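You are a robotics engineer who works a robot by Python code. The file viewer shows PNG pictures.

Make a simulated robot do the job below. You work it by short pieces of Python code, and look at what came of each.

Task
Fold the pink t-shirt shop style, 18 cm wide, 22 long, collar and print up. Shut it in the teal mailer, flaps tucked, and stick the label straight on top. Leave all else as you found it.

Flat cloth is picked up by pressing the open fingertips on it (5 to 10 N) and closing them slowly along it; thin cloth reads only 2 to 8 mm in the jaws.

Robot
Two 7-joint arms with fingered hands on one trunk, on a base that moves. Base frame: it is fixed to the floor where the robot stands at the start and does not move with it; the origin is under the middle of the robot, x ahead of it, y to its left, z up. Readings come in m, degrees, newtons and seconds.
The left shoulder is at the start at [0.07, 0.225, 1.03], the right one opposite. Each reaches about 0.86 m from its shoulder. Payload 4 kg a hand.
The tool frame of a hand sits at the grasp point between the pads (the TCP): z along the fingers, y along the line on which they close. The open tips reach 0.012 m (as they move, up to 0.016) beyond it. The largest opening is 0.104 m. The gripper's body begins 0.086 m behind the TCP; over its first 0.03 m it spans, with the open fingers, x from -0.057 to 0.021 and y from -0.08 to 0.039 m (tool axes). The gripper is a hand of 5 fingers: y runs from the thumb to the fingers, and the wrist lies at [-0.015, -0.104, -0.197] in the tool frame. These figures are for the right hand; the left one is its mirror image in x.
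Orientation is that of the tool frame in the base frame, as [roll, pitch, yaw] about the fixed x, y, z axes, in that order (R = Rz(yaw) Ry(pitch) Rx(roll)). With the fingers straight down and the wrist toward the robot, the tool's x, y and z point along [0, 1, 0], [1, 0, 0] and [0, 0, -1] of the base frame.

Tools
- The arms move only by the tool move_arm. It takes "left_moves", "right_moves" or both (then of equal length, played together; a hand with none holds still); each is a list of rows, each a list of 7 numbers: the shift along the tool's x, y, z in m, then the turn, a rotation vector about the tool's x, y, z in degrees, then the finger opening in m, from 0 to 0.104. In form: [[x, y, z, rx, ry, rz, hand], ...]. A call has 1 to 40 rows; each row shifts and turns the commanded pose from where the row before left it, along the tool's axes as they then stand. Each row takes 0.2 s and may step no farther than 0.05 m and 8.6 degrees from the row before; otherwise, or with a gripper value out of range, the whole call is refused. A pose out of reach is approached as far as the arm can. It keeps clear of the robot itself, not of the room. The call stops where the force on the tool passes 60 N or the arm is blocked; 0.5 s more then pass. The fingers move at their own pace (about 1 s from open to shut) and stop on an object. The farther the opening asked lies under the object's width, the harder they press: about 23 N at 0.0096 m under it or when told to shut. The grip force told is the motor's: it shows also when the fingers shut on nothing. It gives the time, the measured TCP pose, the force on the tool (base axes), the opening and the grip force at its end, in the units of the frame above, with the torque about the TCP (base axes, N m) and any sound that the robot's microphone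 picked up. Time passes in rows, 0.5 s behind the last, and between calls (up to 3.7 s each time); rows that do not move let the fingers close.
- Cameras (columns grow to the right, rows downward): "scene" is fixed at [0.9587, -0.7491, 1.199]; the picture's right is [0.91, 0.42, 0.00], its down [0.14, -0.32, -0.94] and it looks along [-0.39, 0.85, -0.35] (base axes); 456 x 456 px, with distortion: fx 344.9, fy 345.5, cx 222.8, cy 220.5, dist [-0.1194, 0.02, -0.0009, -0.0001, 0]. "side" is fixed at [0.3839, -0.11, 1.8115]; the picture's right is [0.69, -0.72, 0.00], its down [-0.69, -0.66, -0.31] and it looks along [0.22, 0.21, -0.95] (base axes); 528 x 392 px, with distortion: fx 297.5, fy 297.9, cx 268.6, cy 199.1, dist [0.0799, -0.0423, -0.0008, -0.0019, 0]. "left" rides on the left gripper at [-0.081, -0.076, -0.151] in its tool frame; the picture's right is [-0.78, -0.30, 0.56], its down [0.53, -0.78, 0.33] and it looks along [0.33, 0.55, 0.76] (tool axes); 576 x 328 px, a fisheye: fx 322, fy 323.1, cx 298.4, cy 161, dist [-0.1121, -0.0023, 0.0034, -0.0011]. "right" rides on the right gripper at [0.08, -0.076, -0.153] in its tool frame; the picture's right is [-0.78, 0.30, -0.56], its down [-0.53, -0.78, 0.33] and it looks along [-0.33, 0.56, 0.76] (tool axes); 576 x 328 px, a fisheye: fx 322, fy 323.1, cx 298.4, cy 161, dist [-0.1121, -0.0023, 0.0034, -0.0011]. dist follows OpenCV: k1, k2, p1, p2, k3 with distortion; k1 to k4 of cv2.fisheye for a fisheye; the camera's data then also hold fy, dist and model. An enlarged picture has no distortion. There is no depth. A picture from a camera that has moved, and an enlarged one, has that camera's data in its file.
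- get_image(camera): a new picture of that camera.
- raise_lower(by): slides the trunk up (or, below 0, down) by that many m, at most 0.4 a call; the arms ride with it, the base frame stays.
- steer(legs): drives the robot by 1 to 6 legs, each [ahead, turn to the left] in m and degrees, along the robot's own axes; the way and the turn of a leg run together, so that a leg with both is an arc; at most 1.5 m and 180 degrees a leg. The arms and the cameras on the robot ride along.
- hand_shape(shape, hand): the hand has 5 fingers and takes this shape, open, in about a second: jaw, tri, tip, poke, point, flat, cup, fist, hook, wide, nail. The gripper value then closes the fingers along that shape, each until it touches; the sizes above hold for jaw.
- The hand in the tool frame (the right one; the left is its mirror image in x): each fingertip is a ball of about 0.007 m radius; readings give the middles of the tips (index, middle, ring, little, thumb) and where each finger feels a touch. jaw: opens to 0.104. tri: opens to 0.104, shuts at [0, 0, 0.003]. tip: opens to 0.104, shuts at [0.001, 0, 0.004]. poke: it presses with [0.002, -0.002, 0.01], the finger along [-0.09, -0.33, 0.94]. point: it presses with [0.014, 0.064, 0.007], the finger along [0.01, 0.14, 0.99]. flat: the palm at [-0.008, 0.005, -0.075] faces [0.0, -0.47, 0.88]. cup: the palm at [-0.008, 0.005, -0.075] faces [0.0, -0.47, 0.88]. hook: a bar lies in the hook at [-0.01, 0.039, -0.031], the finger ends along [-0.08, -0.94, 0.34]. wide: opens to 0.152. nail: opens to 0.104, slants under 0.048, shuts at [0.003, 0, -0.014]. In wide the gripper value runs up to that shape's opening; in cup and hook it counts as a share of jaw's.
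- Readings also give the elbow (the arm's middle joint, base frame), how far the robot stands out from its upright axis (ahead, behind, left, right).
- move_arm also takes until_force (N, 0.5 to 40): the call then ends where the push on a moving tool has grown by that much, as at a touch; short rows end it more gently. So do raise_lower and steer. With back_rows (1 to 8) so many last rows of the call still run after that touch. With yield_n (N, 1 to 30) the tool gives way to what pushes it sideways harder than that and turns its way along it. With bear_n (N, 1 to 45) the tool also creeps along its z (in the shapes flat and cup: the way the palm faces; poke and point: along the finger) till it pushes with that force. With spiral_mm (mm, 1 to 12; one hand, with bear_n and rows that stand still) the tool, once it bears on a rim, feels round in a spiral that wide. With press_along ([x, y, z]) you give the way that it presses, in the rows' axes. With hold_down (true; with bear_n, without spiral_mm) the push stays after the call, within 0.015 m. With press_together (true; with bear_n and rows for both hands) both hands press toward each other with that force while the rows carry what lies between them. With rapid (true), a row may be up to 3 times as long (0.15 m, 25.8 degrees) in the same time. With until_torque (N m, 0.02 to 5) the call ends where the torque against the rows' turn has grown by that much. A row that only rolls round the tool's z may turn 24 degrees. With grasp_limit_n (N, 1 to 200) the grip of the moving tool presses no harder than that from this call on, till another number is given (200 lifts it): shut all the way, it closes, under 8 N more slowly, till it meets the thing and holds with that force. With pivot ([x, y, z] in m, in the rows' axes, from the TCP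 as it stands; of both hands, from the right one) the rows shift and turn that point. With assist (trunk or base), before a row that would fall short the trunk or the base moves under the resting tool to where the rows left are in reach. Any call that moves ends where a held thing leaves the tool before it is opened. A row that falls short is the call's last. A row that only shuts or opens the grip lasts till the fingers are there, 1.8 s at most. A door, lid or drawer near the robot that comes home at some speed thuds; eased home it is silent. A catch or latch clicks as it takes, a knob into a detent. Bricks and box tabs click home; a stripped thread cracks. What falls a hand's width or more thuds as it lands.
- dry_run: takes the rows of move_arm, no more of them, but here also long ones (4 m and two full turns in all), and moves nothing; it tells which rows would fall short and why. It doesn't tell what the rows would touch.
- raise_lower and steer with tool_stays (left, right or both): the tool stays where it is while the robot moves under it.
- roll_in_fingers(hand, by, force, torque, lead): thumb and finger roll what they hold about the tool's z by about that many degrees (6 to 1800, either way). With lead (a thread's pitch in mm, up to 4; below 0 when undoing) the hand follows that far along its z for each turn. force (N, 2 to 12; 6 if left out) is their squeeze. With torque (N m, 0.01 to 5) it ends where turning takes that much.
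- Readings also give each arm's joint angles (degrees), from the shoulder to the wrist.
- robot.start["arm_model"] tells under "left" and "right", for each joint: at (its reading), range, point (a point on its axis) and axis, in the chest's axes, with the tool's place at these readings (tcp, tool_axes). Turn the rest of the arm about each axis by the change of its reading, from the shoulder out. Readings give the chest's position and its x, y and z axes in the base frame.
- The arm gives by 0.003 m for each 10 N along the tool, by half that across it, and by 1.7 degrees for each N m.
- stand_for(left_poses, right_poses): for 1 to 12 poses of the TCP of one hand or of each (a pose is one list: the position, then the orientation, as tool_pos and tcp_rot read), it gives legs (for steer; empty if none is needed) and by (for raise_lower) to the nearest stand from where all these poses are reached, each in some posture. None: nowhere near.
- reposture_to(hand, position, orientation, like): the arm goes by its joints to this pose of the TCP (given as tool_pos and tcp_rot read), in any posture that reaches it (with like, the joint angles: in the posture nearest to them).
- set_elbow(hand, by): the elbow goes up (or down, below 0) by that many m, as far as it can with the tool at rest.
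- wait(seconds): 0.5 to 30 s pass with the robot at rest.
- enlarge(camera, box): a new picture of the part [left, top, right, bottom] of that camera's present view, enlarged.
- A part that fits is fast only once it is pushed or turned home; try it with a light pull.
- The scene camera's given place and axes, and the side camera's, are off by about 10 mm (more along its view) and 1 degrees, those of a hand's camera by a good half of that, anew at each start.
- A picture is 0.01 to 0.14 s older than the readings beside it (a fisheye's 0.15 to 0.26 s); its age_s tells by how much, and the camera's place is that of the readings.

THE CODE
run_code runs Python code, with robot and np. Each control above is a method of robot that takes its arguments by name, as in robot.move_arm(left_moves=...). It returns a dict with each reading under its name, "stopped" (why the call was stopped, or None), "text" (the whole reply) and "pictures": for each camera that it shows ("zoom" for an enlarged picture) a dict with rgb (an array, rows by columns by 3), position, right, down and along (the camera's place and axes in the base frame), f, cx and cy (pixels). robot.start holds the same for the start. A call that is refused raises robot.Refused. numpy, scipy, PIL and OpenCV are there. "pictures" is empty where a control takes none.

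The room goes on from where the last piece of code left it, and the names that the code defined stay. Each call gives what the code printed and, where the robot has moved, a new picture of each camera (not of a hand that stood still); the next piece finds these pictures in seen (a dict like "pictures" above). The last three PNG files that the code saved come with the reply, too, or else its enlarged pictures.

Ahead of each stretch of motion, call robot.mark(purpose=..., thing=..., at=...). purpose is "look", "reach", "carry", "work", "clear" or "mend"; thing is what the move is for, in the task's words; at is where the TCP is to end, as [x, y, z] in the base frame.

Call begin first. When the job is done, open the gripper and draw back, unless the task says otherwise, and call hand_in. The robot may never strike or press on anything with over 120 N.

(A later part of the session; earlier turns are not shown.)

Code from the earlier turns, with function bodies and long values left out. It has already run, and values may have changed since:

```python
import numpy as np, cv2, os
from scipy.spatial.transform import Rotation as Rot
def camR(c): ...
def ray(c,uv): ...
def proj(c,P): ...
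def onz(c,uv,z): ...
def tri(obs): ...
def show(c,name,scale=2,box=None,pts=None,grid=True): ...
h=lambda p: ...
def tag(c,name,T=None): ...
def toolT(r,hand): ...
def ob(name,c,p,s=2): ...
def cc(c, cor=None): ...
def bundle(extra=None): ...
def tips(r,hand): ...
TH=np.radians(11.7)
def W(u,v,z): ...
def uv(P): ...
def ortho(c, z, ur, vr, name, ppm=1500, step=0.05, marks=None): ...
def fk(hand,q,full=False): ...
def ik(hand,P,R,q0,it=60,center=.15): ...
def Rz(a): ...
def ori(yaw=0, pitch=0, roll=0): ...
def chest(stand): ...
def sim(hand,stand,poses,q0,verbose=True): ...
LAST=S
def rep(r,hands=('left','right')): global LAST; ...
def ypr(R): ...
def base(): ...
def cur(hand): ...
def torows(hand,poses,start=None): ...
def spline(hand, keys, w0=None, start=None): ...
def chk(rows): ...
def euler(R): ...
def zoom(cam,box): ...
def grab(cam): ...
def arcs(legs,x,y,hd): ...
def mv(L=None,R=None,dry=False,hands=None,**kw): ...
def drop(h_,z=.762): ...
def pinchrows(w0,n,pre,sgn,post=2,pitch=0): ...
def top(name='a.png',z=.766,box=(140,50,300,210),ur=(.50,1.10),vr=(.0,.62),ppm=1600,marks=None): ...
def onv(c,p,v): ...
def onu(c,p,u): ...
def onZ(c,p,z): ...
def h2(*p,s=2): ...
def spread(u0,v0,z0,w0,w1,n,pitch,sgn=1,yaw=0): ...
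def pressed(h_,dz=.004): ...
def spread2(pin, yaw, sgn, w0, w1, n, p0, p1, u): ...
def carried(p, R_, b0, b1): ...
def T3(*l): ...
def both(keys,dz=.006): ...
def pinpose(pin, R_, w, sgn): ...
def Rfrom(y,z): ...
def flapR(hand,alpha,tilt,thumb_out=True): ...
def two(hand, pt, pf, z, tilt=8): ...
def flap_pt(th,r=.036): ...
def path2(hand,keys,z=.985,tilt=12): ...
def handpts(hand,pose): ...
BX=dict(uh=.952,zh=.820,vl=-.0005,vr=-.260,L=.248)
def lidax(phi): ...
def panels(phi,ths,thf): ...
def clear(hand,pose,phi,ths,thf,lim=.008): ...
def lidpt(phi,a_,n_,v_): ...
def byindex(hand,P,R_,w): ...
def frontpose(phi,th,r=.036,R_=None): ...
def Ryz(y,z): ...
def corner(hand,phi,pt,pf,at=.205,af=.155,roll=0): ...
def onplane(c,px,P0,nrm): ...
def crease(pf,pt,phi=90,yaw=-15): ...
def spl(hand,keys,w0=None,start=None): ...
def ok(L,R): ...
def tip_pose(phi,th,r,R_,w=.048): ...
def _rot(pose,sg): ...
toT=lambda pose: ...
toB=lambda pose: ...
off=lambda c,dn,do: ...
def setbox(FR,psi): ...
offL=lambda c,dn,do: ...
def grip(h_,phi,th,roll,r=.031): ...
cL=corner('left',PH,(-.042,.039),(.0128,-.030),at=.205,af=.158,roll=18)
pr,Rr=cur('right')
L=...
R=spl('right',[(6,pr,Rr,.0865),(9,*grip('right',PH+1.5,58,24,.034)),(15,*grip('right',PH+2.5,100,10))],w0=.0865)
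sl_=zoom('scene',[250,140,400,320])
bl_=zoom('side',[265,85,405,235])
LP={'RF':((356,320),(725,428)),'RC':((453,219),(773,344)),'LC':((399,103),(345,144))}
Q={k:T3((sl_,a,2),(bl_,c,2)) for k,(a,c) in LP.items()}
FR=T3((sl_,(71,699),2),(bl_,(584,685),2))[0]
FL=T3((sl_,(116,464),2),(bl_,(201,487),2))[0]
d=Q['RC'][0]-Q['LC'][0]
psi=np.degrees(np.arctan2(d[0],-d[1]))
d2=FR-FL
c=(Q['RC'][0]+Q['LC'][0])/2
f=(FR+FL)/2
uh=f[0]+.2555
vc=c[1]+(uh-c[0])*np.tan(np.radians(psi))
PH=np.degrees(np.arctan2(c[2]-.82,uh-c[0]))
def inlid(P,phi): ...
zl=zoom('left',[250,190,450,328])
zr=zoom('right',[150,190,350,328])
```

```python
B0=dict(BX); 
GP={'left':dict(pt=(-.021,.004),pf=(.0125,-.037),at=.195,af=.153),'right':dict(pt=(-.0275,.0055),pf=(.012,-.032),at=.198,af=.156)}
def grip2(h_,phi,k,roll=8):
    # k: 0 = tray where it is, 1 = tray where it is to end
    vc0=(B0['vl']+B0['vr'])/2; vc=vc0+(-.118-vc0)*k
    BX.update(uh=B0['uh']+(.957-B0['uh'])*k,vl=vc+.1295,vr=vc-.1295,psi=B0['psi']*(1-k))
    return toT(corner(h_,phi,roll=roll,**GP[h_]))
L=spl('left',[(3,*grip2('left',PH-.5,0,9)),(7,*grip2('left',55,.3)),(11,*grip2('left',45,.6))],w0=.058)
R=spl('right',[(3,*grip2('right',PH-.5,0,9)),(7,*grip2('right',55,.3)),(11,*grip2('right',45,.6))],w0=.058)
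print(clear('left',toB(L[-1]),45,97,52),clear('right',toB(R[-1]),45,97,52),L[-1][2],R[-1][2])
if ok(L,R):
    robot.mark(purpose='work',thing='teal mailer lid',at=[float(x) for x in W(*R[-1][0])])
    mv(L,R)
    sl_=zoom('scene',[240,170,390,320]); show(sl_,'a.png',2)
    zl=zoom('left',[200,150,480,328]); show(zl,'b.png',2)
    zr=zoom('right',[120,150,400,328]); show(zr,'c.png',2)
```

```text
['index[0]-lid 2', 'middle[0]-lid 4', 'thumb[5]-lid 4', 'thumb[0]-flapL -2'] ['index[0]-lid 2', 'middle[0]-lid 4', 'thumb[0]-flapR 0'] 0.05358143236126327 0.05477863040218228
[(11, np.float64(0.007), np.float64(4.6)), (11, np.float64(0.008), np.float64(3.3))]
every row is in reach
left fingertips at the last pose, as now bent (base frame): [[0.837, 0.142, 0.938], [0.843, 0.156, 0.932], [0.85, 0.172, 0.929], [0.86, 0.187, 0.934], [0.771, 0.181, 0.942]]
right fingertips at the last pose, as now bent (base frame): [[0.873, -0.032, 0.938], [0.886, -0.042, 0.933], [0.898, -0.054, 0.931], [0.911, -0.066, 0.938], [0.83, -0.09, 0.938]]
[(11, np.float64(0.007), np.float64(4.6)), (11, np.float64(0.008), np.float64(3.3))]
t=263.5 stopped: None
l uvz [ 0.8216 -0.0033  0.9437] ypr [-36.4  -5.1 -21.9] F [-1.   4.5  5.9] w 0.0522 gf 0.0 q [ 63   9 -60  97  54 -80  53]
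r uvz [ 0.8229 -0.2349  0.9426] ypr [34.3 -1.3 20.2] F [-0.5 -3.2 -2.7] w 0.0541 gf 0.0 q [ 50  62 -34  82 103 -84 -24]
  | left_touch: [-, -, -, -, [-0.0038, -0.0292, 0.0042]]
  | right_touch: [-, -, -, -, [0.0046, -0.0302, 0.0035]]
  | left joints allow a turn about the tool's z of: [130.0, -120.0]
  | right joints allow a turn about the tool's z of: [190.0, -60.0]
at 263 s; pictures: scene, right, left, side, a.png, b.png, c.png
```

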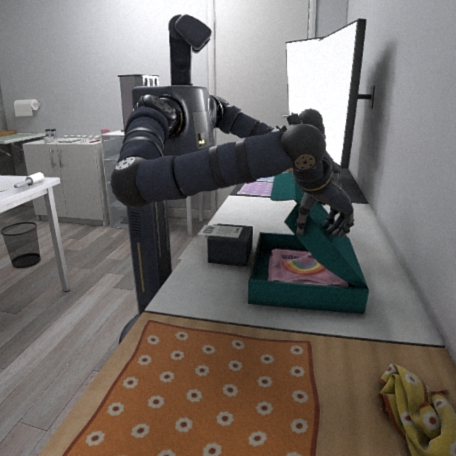

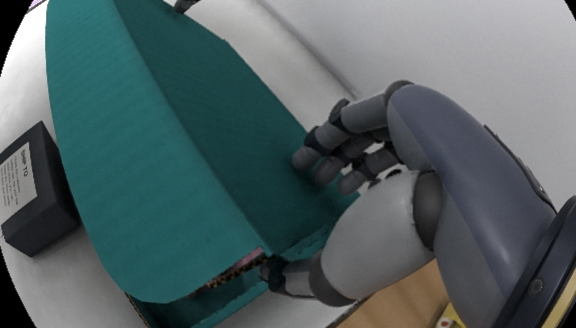

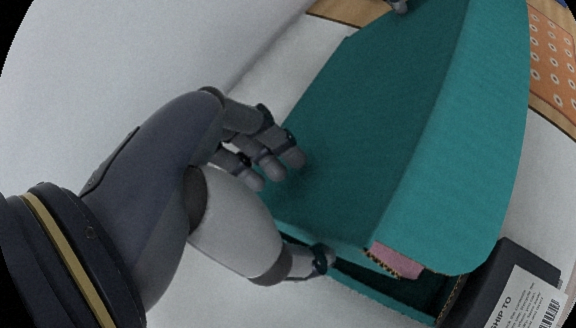

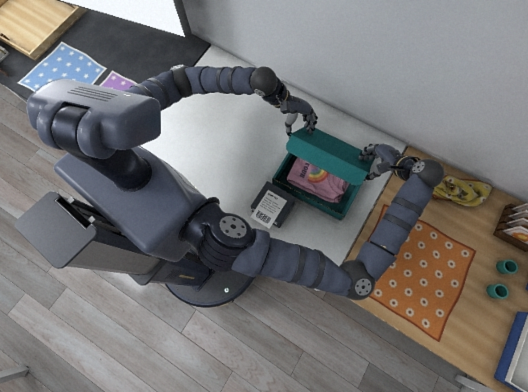

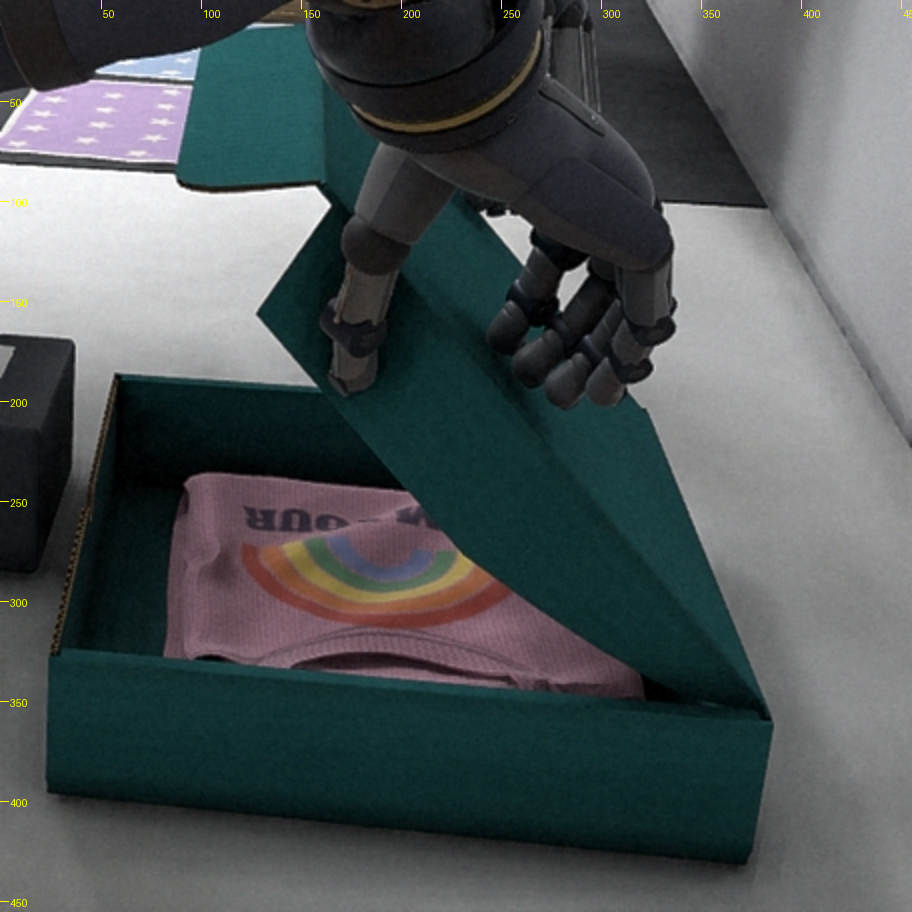

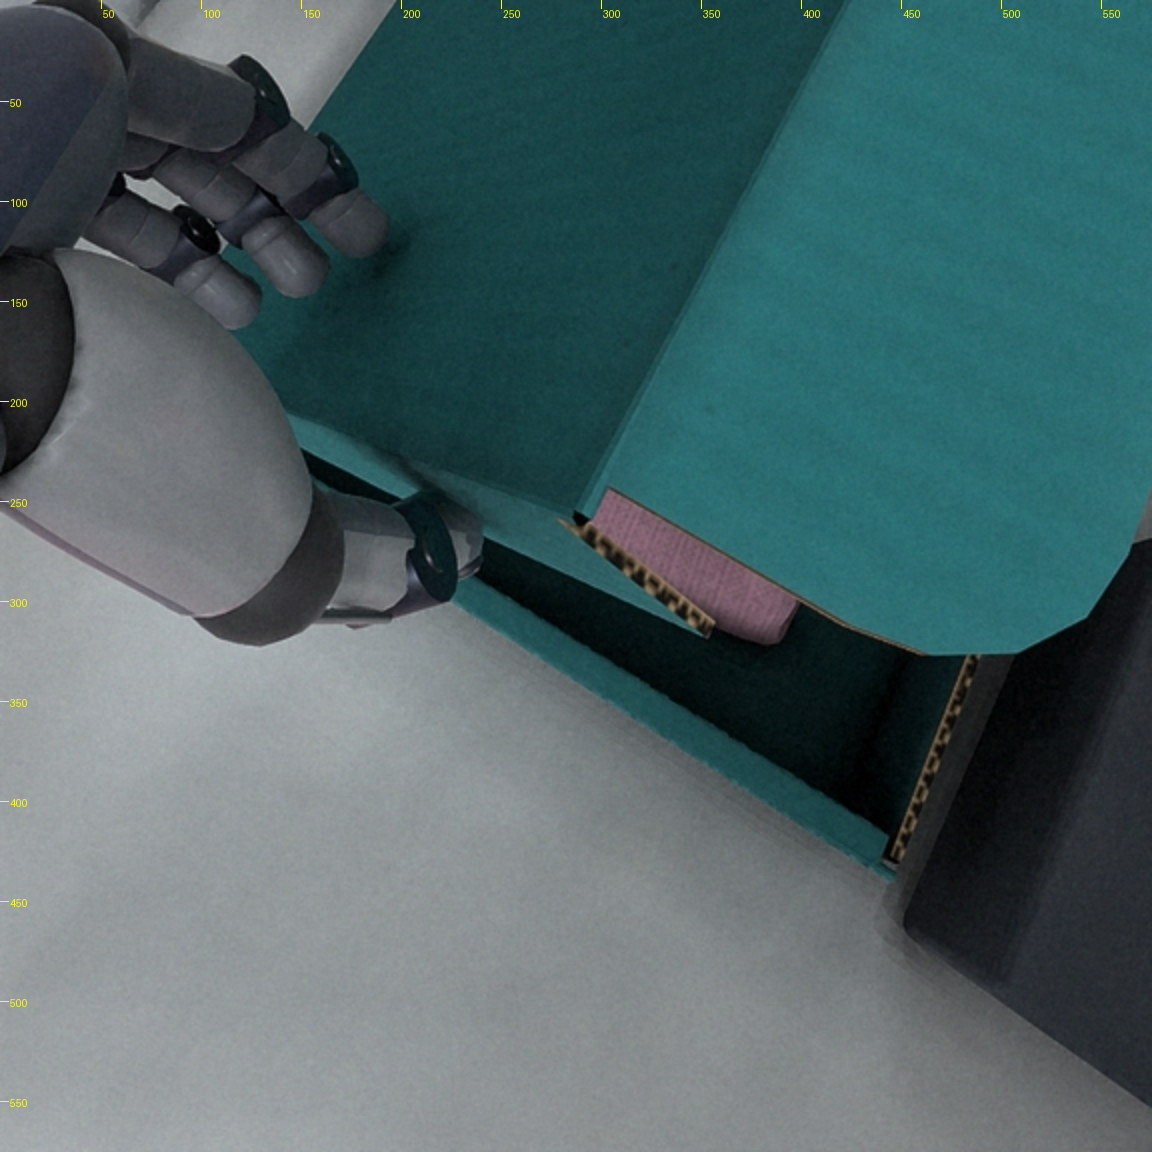

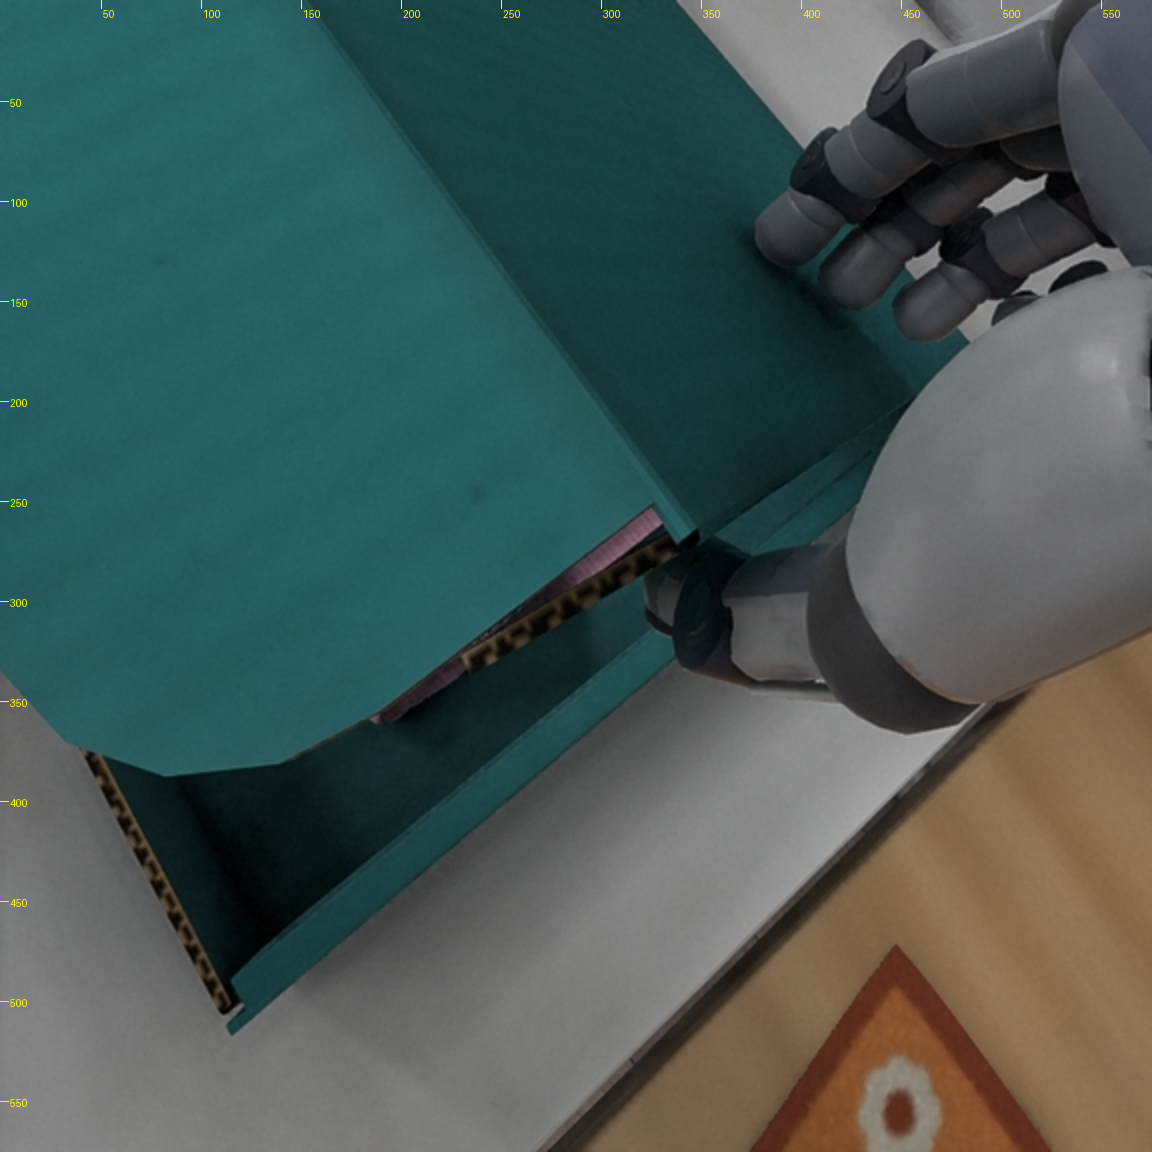

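```python
bl_=zoom('side',[255,95,395,235]); show(bl_,'a.png',2)
zs=zoom('scene',[335,270,380,300]); show(zs,'b.png',2)
```

```text
at 263 s; pictures: a.png, b.png
```

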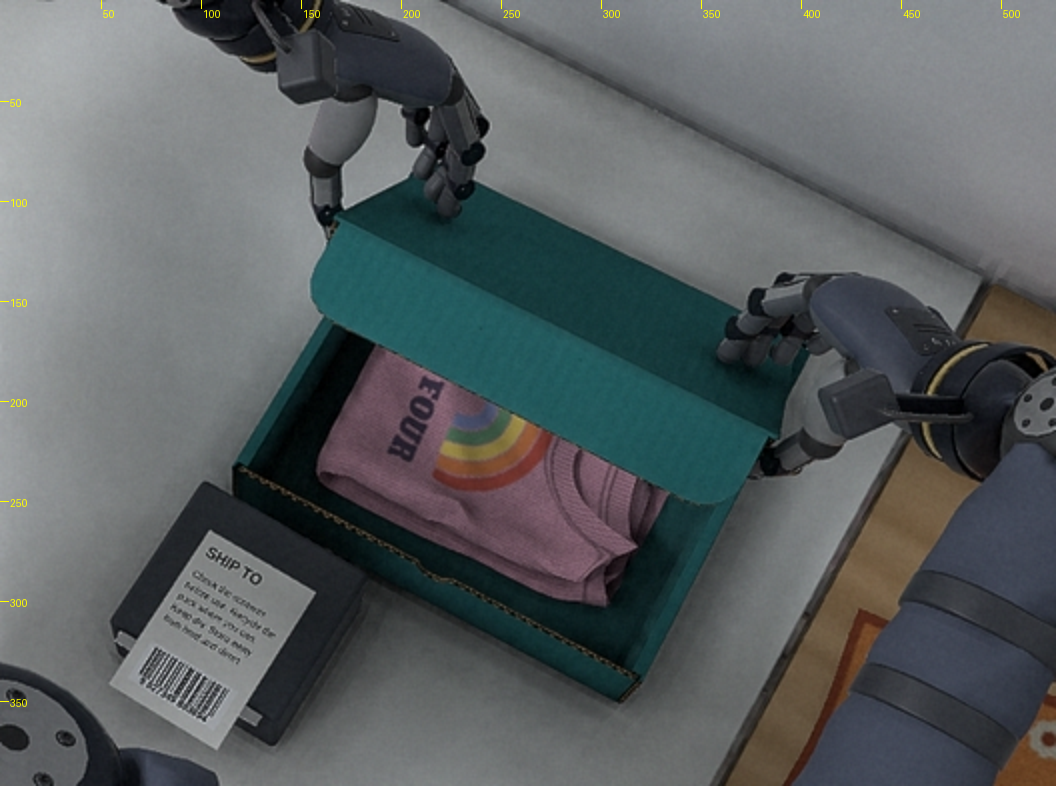

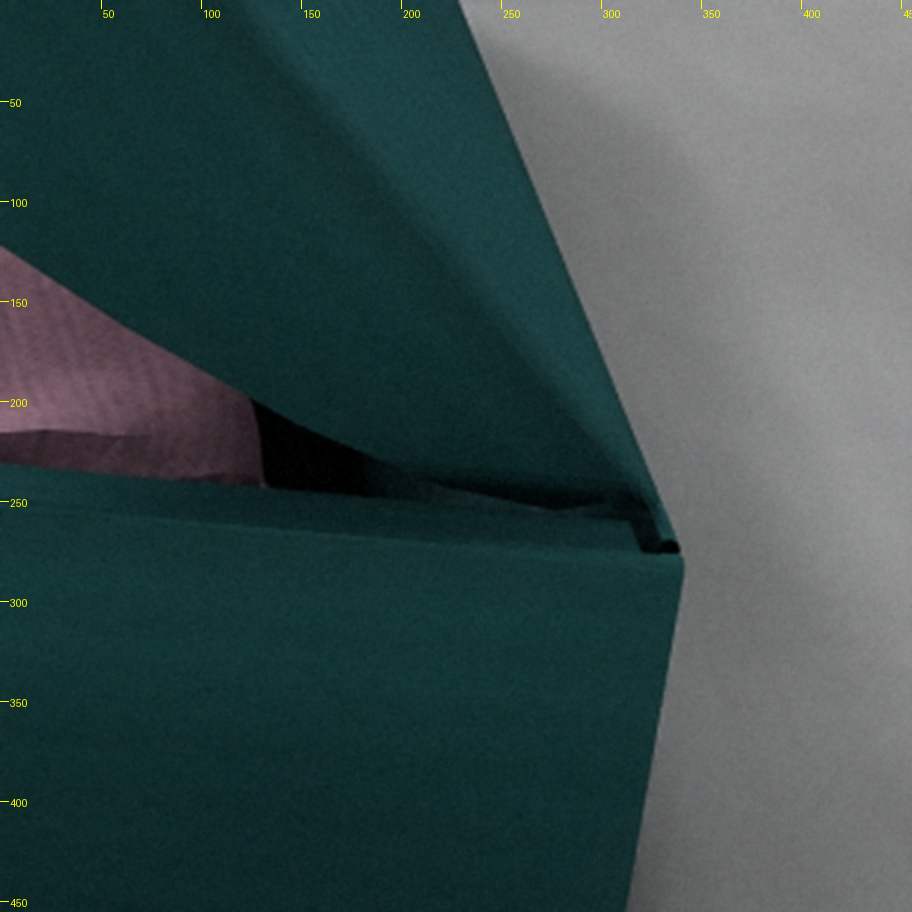

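```python
RC=T3((sl_,(320,183),2),(bl_,(778,437),2)); print('RC',RC)
FR=T3((sl_,(50,655),2),(bl_,(641,681),2))[0]; FL=T3((sl_,(116,374),2),(bl_,(234,464),2))[0]; print('FR',FR,'FL',FL,'RR',onZ(sl_,h2((773,722))[0],.82))
LC=onZ(bl_,h2((336,215))[0],RC[0][2])[0]; print('LC',LC)
d2=FR-FL; psi=np.degrees(np.arctan2(d2[0],-d2[1])); c=(RC[0]+LC)/2; f=(FR+FL)/2
uh=f[0]+.2555; vc=c[1]+(uh-c[0])*np.tan(np.radians(psi)); BX.update(uh=uh,vl=vc+.1295,vr=vc-.1295,psi=psi); print(BX)
PH=np.degrees(np.arctan2(c[2]-.82,uh-c[0])); print(PH,np.hypot(c[2]-.82,uh-c[0]))
for h_ in ('left','right'):
    t=tips(LAST,h_); print(h_,'index',inlid(uv(t[0]),PH),'thumb',inlid(uv(t[4]),PH))
B1=dict(BX)
def swing(h_,phi,du=0,dpsi=0,w=None):
    # the hand rides with the lid from where it is now
    BX.update(B1); p,R_=cur(h_); p,R_,_=toB((p,R_,0)); H=np.array([BX['uh'],0,BX['zh']])
    M=Rot.from_rotvec([0,-np.radians(PH-phi),0]).as_matrix(); Mb=Rz(np.degrees(TH))@M@Rz(-np.degrees(TH))
    p=H+M@(p-H); R_=Mb@R_; BX['psi']+=dpsi; q=toT((p,R_,w)); BX.update(B1)
    return (q[0]+[du,0,0],q[1],w)
L=spl('left',[(4,*swing('left',37,.002,0,.0535)),(8,*swing('left',28,.006,-.5,.0535)),(12,*swing('left',20,.012,-1.5,.0535))],w0=.0535)
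R=spl('right',[(4,*swing('right',37,.002,0,.0548)),(8,*swing('right',28,.006,-.5,.0548)),(12,*swing('right',20,.012,-1.5,.0548))],w0=.0548)
print(L[-1][0],ypr(L[-1][1]),R[-1][0],ypr(R[-1][1])); print(ok(L,R))
```

```text
RC (array([ 0.7779, -0.2496,  1.0061]), array([0.0008, 0.0008]))
FR [ 0.6906 -0.2651  0.8208] FL [0.6802 0.0179 0.8204] RR [[ 0.9459 -0.2554  0.82  ]]
LC [0.7698 0.009  1.0061]
{'uh': np.float64(0.9409000000000001), 'zh': 0.82, 'vl': np.float64(0.01535304921883135), 'vr': np.float64(-0.24364695078116866), 'L': 0.249, 'psi': np.float64(2.1046221943644654)}
48.09165023152081 0.25006240996962564
left index [ 0.1505  0.0101 -0.0403 -0.2187] thumb [ 0.1863 -0.0227  0.0051 -0.2641]
right index [ 0.1546  0.009  -0.2215 -0.0375] thumb [ 0.1916 -0.0321 -0.2627  0.0037]
[ 0.7919 -0.0007  0.8749] [-39.8075  16.755   -4.044 ] [ 0.7884 -0.2323  0.8705] [35.7146 22.2233  4.4878]
[(12, np.float64(0.009), np.float64(3.0)), (12, np.float64(0.009), np.float64(3.0))]
every row is in reach
left fingertips at the last pose, as now bent (base frame): [[0.804, 0.138, 0.88], [0.813, 0.153, 0.879], [0.82, 0.168, 0.882], [0.826, 0.182, 0.893], [0.751, 0.173, 0.862]]
right fingertips at the last pose, as now bent (base frame): [[0.838, -0.037, 0.879], [0.851, -0.048, 0.878], [0.862, -0.06, 0.881], [0.872, -0.073, 0.892], [0.799, -0.088, 0.854]]
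True
at 263 s; pictures: scene, side
```

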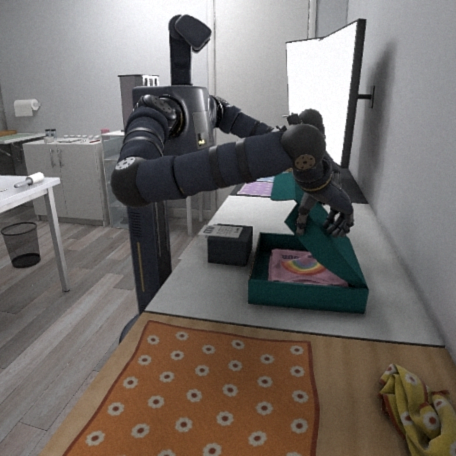

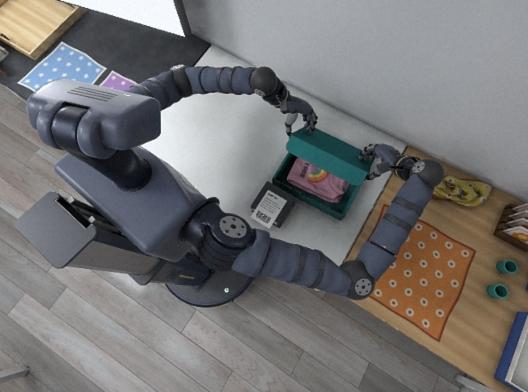

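```python
robot.mark(purpose='work',thing='teal mailer lid',at=[float(x) for x in W(*R[-1][0])])
mv(L,R)
sl_=zoom('scene',[230,200,380,320]); show(sl_,'a.png',2)
bl_=zoom('side',[255,105,385,235]); show(bl_,'b.png',2)
zl=zoom('left',[160,130,520,328]); show(zl,'c.png',2)
```

```text
[(12, np.float64(0.009), np.float64(3.0)), (12, np.float64(0.009), np.float64(3.0))]
t=266.4 stopped: None
l uvz [ 0.7933 -0.0012  0.8746] ypr [-39.4  16.5  -4.1] F [0.8 3.6 5. ] w 0.0534 gf 0.1 q [ 56  12 -78 113  16 -74  62]
r uvz [ 0.789  -0.232   0.8701] ypr [35.9 22.5  4.4] F [ 0.7 -3.2 -1.8] w 0.055 gf 0.0 q [  0  80 -14 100 132 -37 -63]
  | left_touch: [-, -, -, -, [-0.0046, -0.0309, 0.0045]]
  | right_touch: [[0.0068, 0.031, 0.0085], -, -, -, [0.0047, -0.0319, 0.0037]]
  | left joints allow a turn about the tool's z of: [220.0, -60.0]
  | right joints allow a turn about the tool's z of: [20.0, -150.0]
at 266 s; pictures: scene, right, left, side, a.png, b.png, c.png
```

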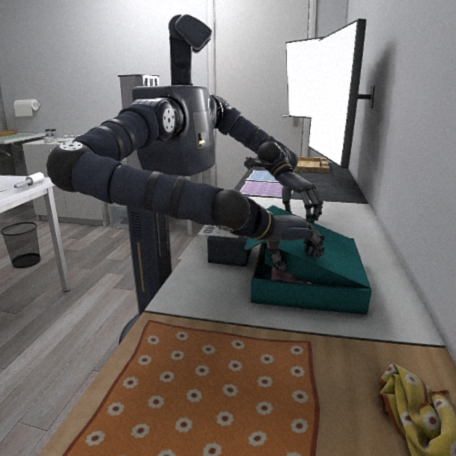

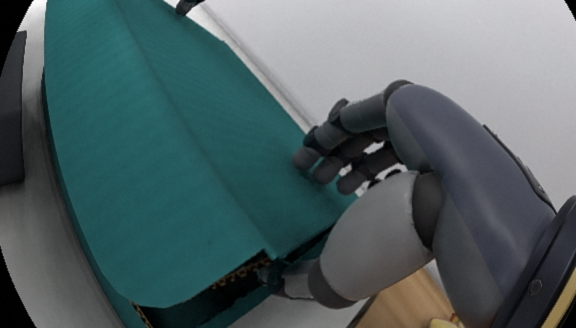

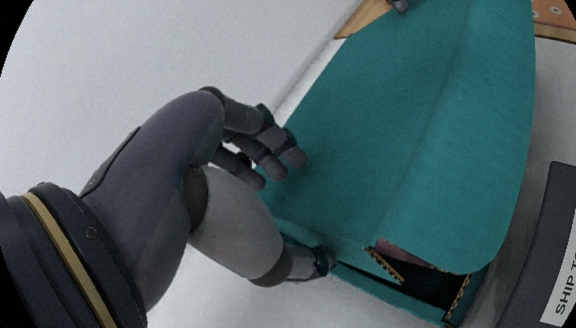

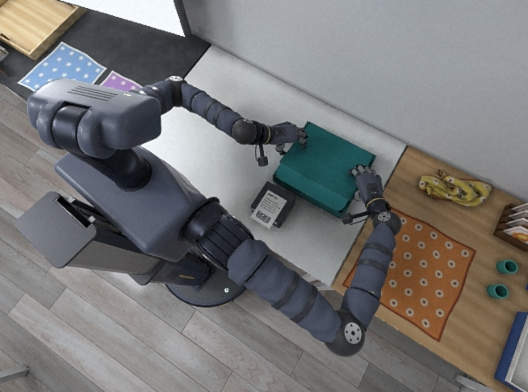

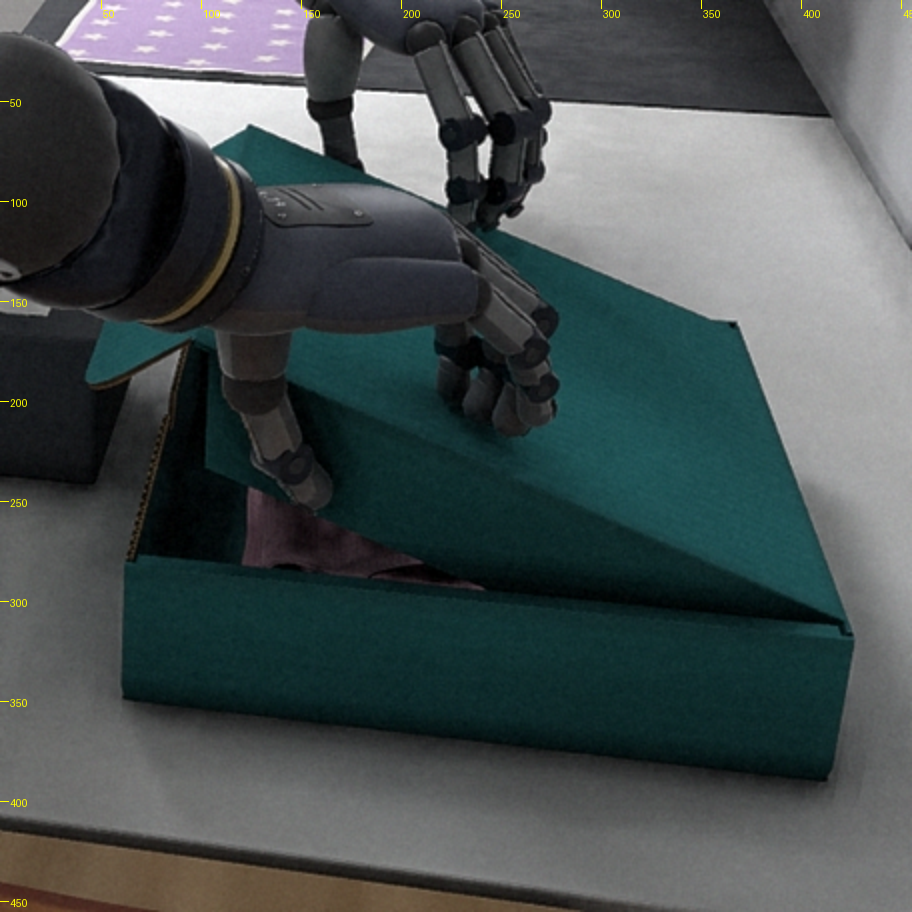

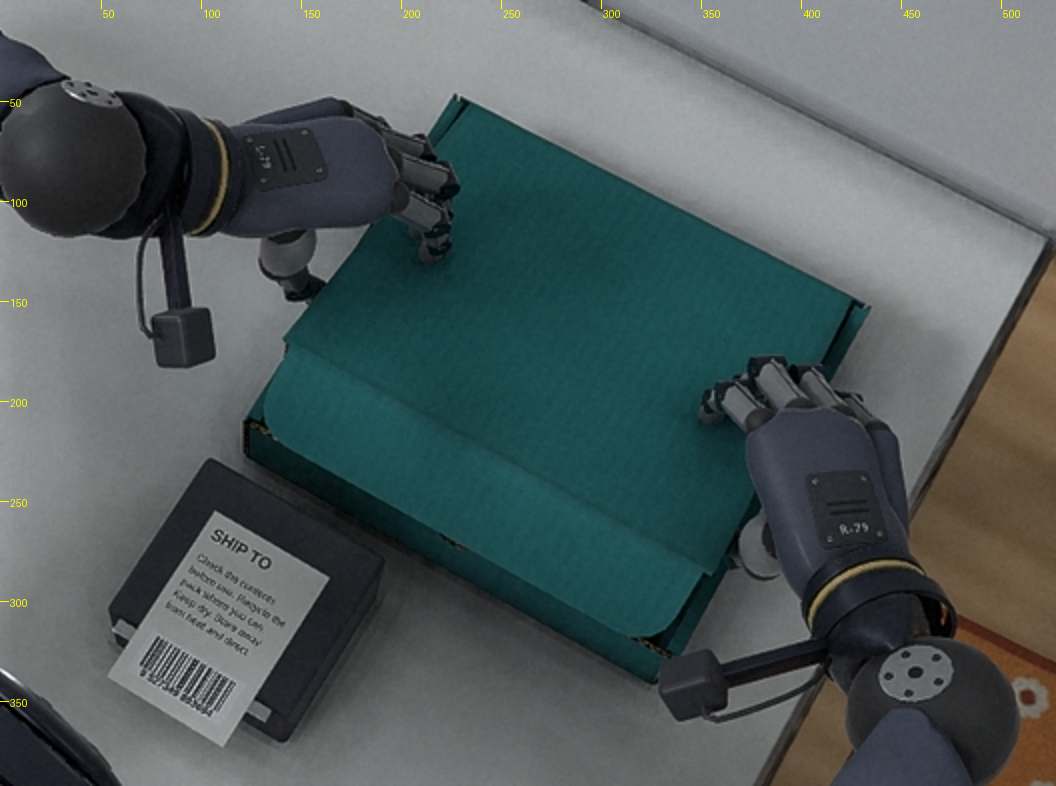

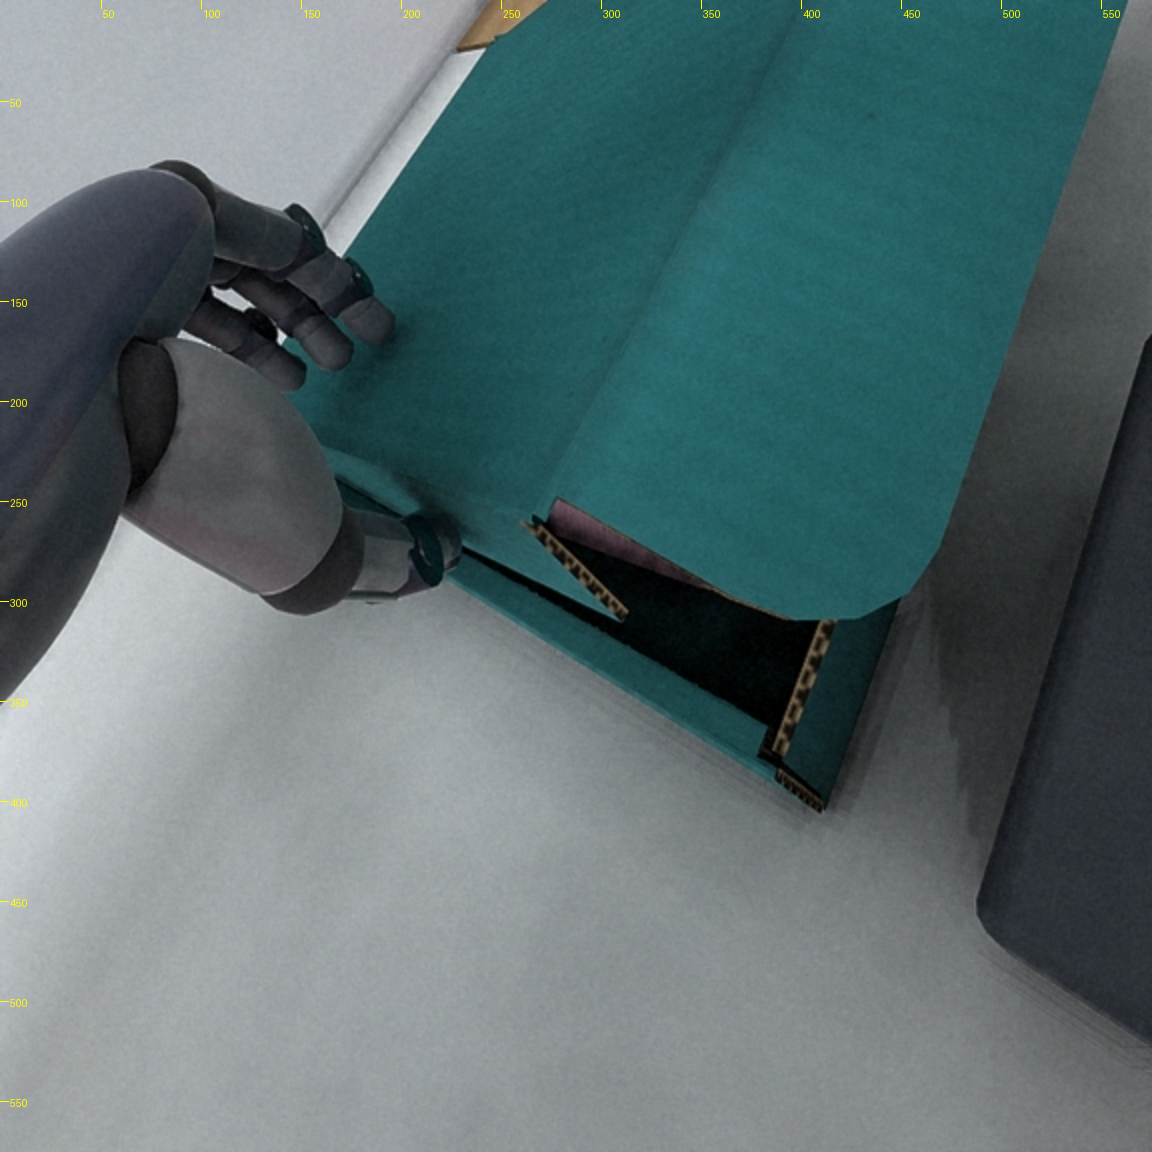

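```python
LC=T3((sl_,(249,124),2),(bl_,(283,341),2)); print('LC',LC)
RC=onZ(bl_,h2((713,573))[0],LC[0][2])[0]; print('RC',RC)
RR=T3((sl_,(853,637),2),(bl_,(871,308),2)); print('RR',RR)
FR=onZ(sl_,h2((125,560))[0],.82)[0]; FL=onZ(bl_,h2((243,420))[0],.82)[0]; RL=onZ(bl_,h2((456,94))[0],.82)[0]; print('FR',FR,'FL',FL,'RL',RL)
print('hinge L',T3((sl_,(737,323),2),(bl_,(466,99),2)),'hinge R',T3((sl_,(847,622),2),(bl_,(856,299),2)))
print('flap edge R',T3((sl_,(87,383),2),(bl_,(642,638),2)))
ortho(bl_,.82,(.64,1.0),(-.30,.06),'a.png',ppm=2600,step=.02)
```

```text
LC (array([0.7127, 0.0113, 0.9084]), array([0.0005, 0.0005]))
RC [ 0.7177 -0.2479  0.9084]
RR (array([ 0.9507, -0.2575,  0.8205]), array([0.0004, 0.0004]))
FR [ 0.6954 -0.2579  0.82  ] FL [0.6917 0.0239 0.82  ] RL [0.9472 0.026  0.82  ]
hinge L (array([0.946 , 0.0184, 0.8227]), array([0.0002, 0.0002])) hinge R (array([ 0.9508, -0.2473,  0.8205]), array([0.0001, 0.0001]))
flap edge R (array([ 0.6765, -0.2347,  0.8808]), array([0.0004, 0.0004]))
at 266 s; pictures: a.png
```

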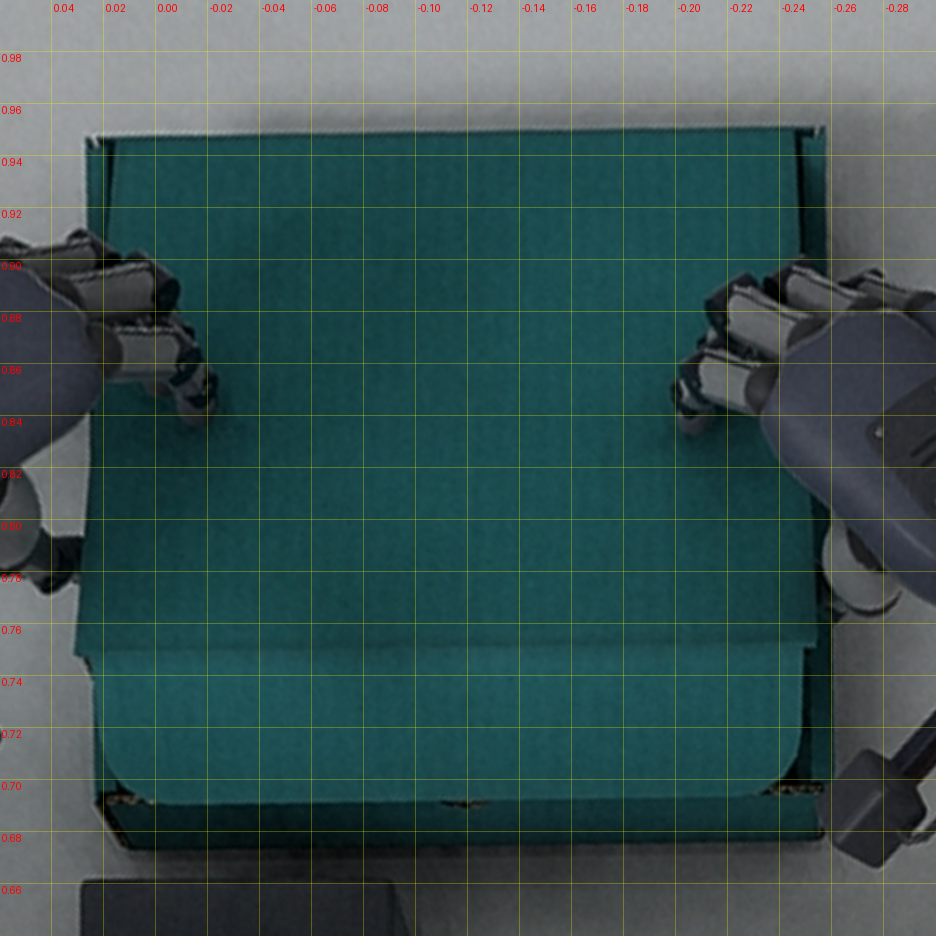

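```python
BX.update(uh=.948,vl=-.1158+.1295,vr=-.1158-.1295,psi=.9); PH=20.6; vl=BX['vl']; vr=BX['vr']
def tf(h_,phi,T,F,roll=6):
    s_=1 if h_=='left' else -1; a,n=lidax(phi); T=lidpt(phi,*T); F=lidpt(phi,*F)
    R_=Ryz(F-T,-n)@Rot.from_euler('y',s_*roll,degrees=True).as_matrix()
    return toT(((T+F)/2-uv(R_[:,2])*.003,R_,np.linalg.norm(F-T)-.014))
for h_ in ('left','right'):
    t=tips(LAST,h_); print(h_,'index',inlid(uv(t[0]),PH),'thumb',inlid(uv(t[4]),PH))
kL=[(3,*tf('left',PH,(.188,-.022,vl+.022),(.15,.0125,vl-.035))),(9,*tf('left',PH,(.262,-.010,vl+.028),(.185,.014,vl-.035))),(14,*tf('left',PH,(.292,-.010,vl-.015),(.205,.014,vl-.062))),(20,*tf('left',PH,(.286,-.017,vl-.052),(.197,.0125,vl-.092))),(22,*tf('left',PH,(.284,-.018,vl-.053),(.196,.012,vl-.093)))]
L=spl('left',kL,w0=.0535)
RS=ori(12,-32,0)
kR=[(3,*tf('right',PH,(.192,-.031,vr-.02),(.154,.0125,vr+.034))),(7,(.805,-.245,.915),ori(33,12,3),.08),(14,*byindex('right',(.94,-.14,.895),ori(17,-20,0),.1)),(18,*byindex('right',(.972,-.092,.85),RS,.1)),(22,*byindex('right',(.9605,-.085,.805),RS,.1))]
R=spl('right',kR,w0=.055)
for i in range(len(L)):
    c=clear('left',toB(L[i]),PH,90,52,.006); c2=clear('right',toB(R[i]),PH,90,52,.008)
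    if c or c2: print(i+1,c,c2)
hl=handpts('left',L[-1]); hr=handpts('right',R[-1])
print(min((np.linalg.norm(P[:,None]-Q_[None],axis=2)-r[:,None]-r2[None]).min() for P,r in hl.values() for Q_,r2 in hr.values()))
print(ypr(L[-1][1]),L[-1][0],L[-1][2],R[-1][0]); print(ok(L,R))
```

```text
left index [ 0.1439  0.0106 -0.0384 -0.2206] thumb [ 0.1805 -0.0235  0.0083 -0.2673]
right index [ 0.1499  0.0089 -0.2189 -0.0401] thumb [ 0.1873 -0.0347 -0.2618  0.0028]
1 ['index[0]-lid 2', 'middle[0]-lid 5', 'thumb[0]-flapL 5'] ['index[0]-lid -1', 'middle[0]-lid 1', 'ring[0]-lid 6', 'thumb[0]-flapR 1']
2 ['index[0]-lid 2', 'middle[0]-lid 4'] ['index[0]-lid 0', 'middle[0]-lid 2', 'ring[0]-lid 7', 'thumb[0]-flapR 7']
3 ['index[0]-lid 3', 'middle[0]-lid 4'] ['index[0]-lid 3', 'middle[0]-lid 4']
4 ['index[0]-lid 3', 'middle[0]-lid 4'] []
5 ['index[0]-lid 3', 'middle[0]-lid 5'] []
6 ['index[0]-lid 3', 'middle[0]-lid 5'] []
7 ['index[0]-lid 3', 'middle[0]-lid 5'] []
8 ['index[0]-lid 3', 'middle[0]-lid 5'] []
9 ['index[0]-lid 4', 'middle[0]-lid 6'] []
10 ['index[0]-lid 4', 'middle[0]-lid 6'] []
11 ['index[0]-lid 4', 'middle[0]-lid 6'] []
12 ['index[0]-lid 4', 'middle[0]-lid 6'] []
13 ['index[0]-lid 4', 'middle[0]-lid 6'] []
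14 ['index[0]-lid 4', 'middle[0]-lid 6'] []
15 ['index[0]-lid 4', 'middle[0]-lid 6'] []
16 ['index[0]-lid 4', 'middle[0]-lid 5'] []
17 ['index[0]-lid 3', 'middle[0]-lid 5'] []
18 ['index[0]-lid 3', 'middle[0]-lid 5'] []
19 ['index[0]-lid 3', 'middle[0]-lid 4'] []
20 ['index[0]-lid 2', 'middle[0]-lid 4'] []
21 ['index[0]-lid 2', 'middle[0]-lid 4'] []
22 ['index[0]-lid 2', 'middle[0]-lid 4'] ['thumb[0]-lid 7']
0.0938584324484537
[-22.3889  -1.6307  -2.375 ] [ 0.7216 -0.0628  0.9046] 0.08721264743103989 [ 0.9165 -0.1005  0.8386]
[(22, np.float64(0.011), np.float64(6.6)), (22, np.float64(0.022), np.float64(8.4))]
every row is in reach
left fingertips at the last pose, as now bent (base frame): [[0.752, 0.072, 0.899], [0.755, 0.089, 0.898], [0.758, 0.105, 0.902], [0.763, 0.119, 0.913], [0.685, 0.091, 0.901]]
right fingertips at the last pose, as now bent (base frame): [[0.941, 0.104, 0.815], [0.948, 0.088, 0.815], [0.957, 0.075, 0.819], [0.97, 0.064, 0.829], [0.889, 0.075, 0.854]]
True
at 266 s; pictures: scene, side
```

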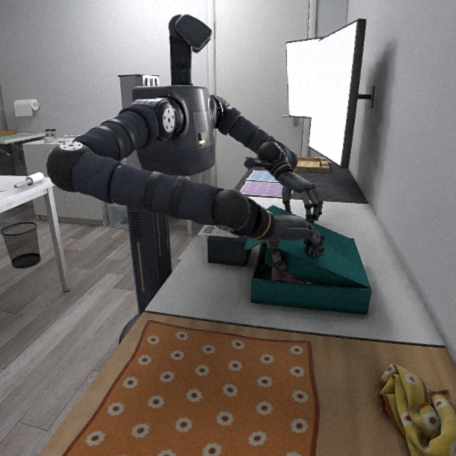

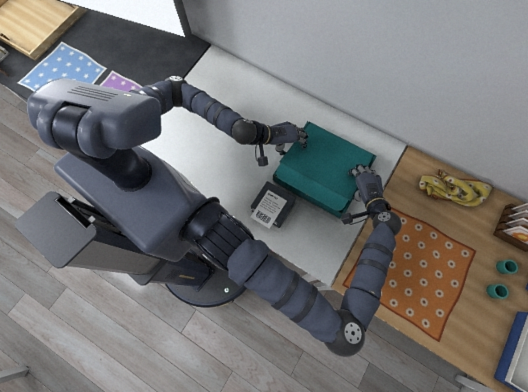

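```python
robot.mark(purpose='reach',thing='teal mailer front flap',at=[float(x) for x in W(*L[-1][0])])
mv(L,R)
sl_=zoom('scene',[230,190,390,320]); show(sl_,'a.png',2)
bl_=zoom('side',[255,105,385,235]); show(bl_,'b.png',2)
zr=zoom('right',[180,60,440,328]); show(zr,'c.png',2)
```

```text
[(22, np.float64(0.011), np.float64(6.6)), (22, np.float64(0.022), np.float64(8.4))]
t=271.4 stopped: None
l uvz [ 0.7215 -0.0629  0.9036] ypr [-22.2  -1.2  -2.5] F [0.8 1.7 2.4] w 0.0858 gf 0.0 q [ 78 -10 -88  98  43 -94  91]
r uvz [ 0.9172 -0.1008  0.8372] ypr [ 11.8 -32.   -0.4] F [-0.8 -0.3 -2.3] w 0.0998 gf 0.0 q [ 64  27 -56  67  59 -94  10]
  | left joints allow a turn about the tool's z of: [150.0, -30.0]
  | right joints allow a turn about the tool's z of: [80.0, -50.0]
at 271 s; pictures: scene, right, left, side, a.png, b.png, c.png
```

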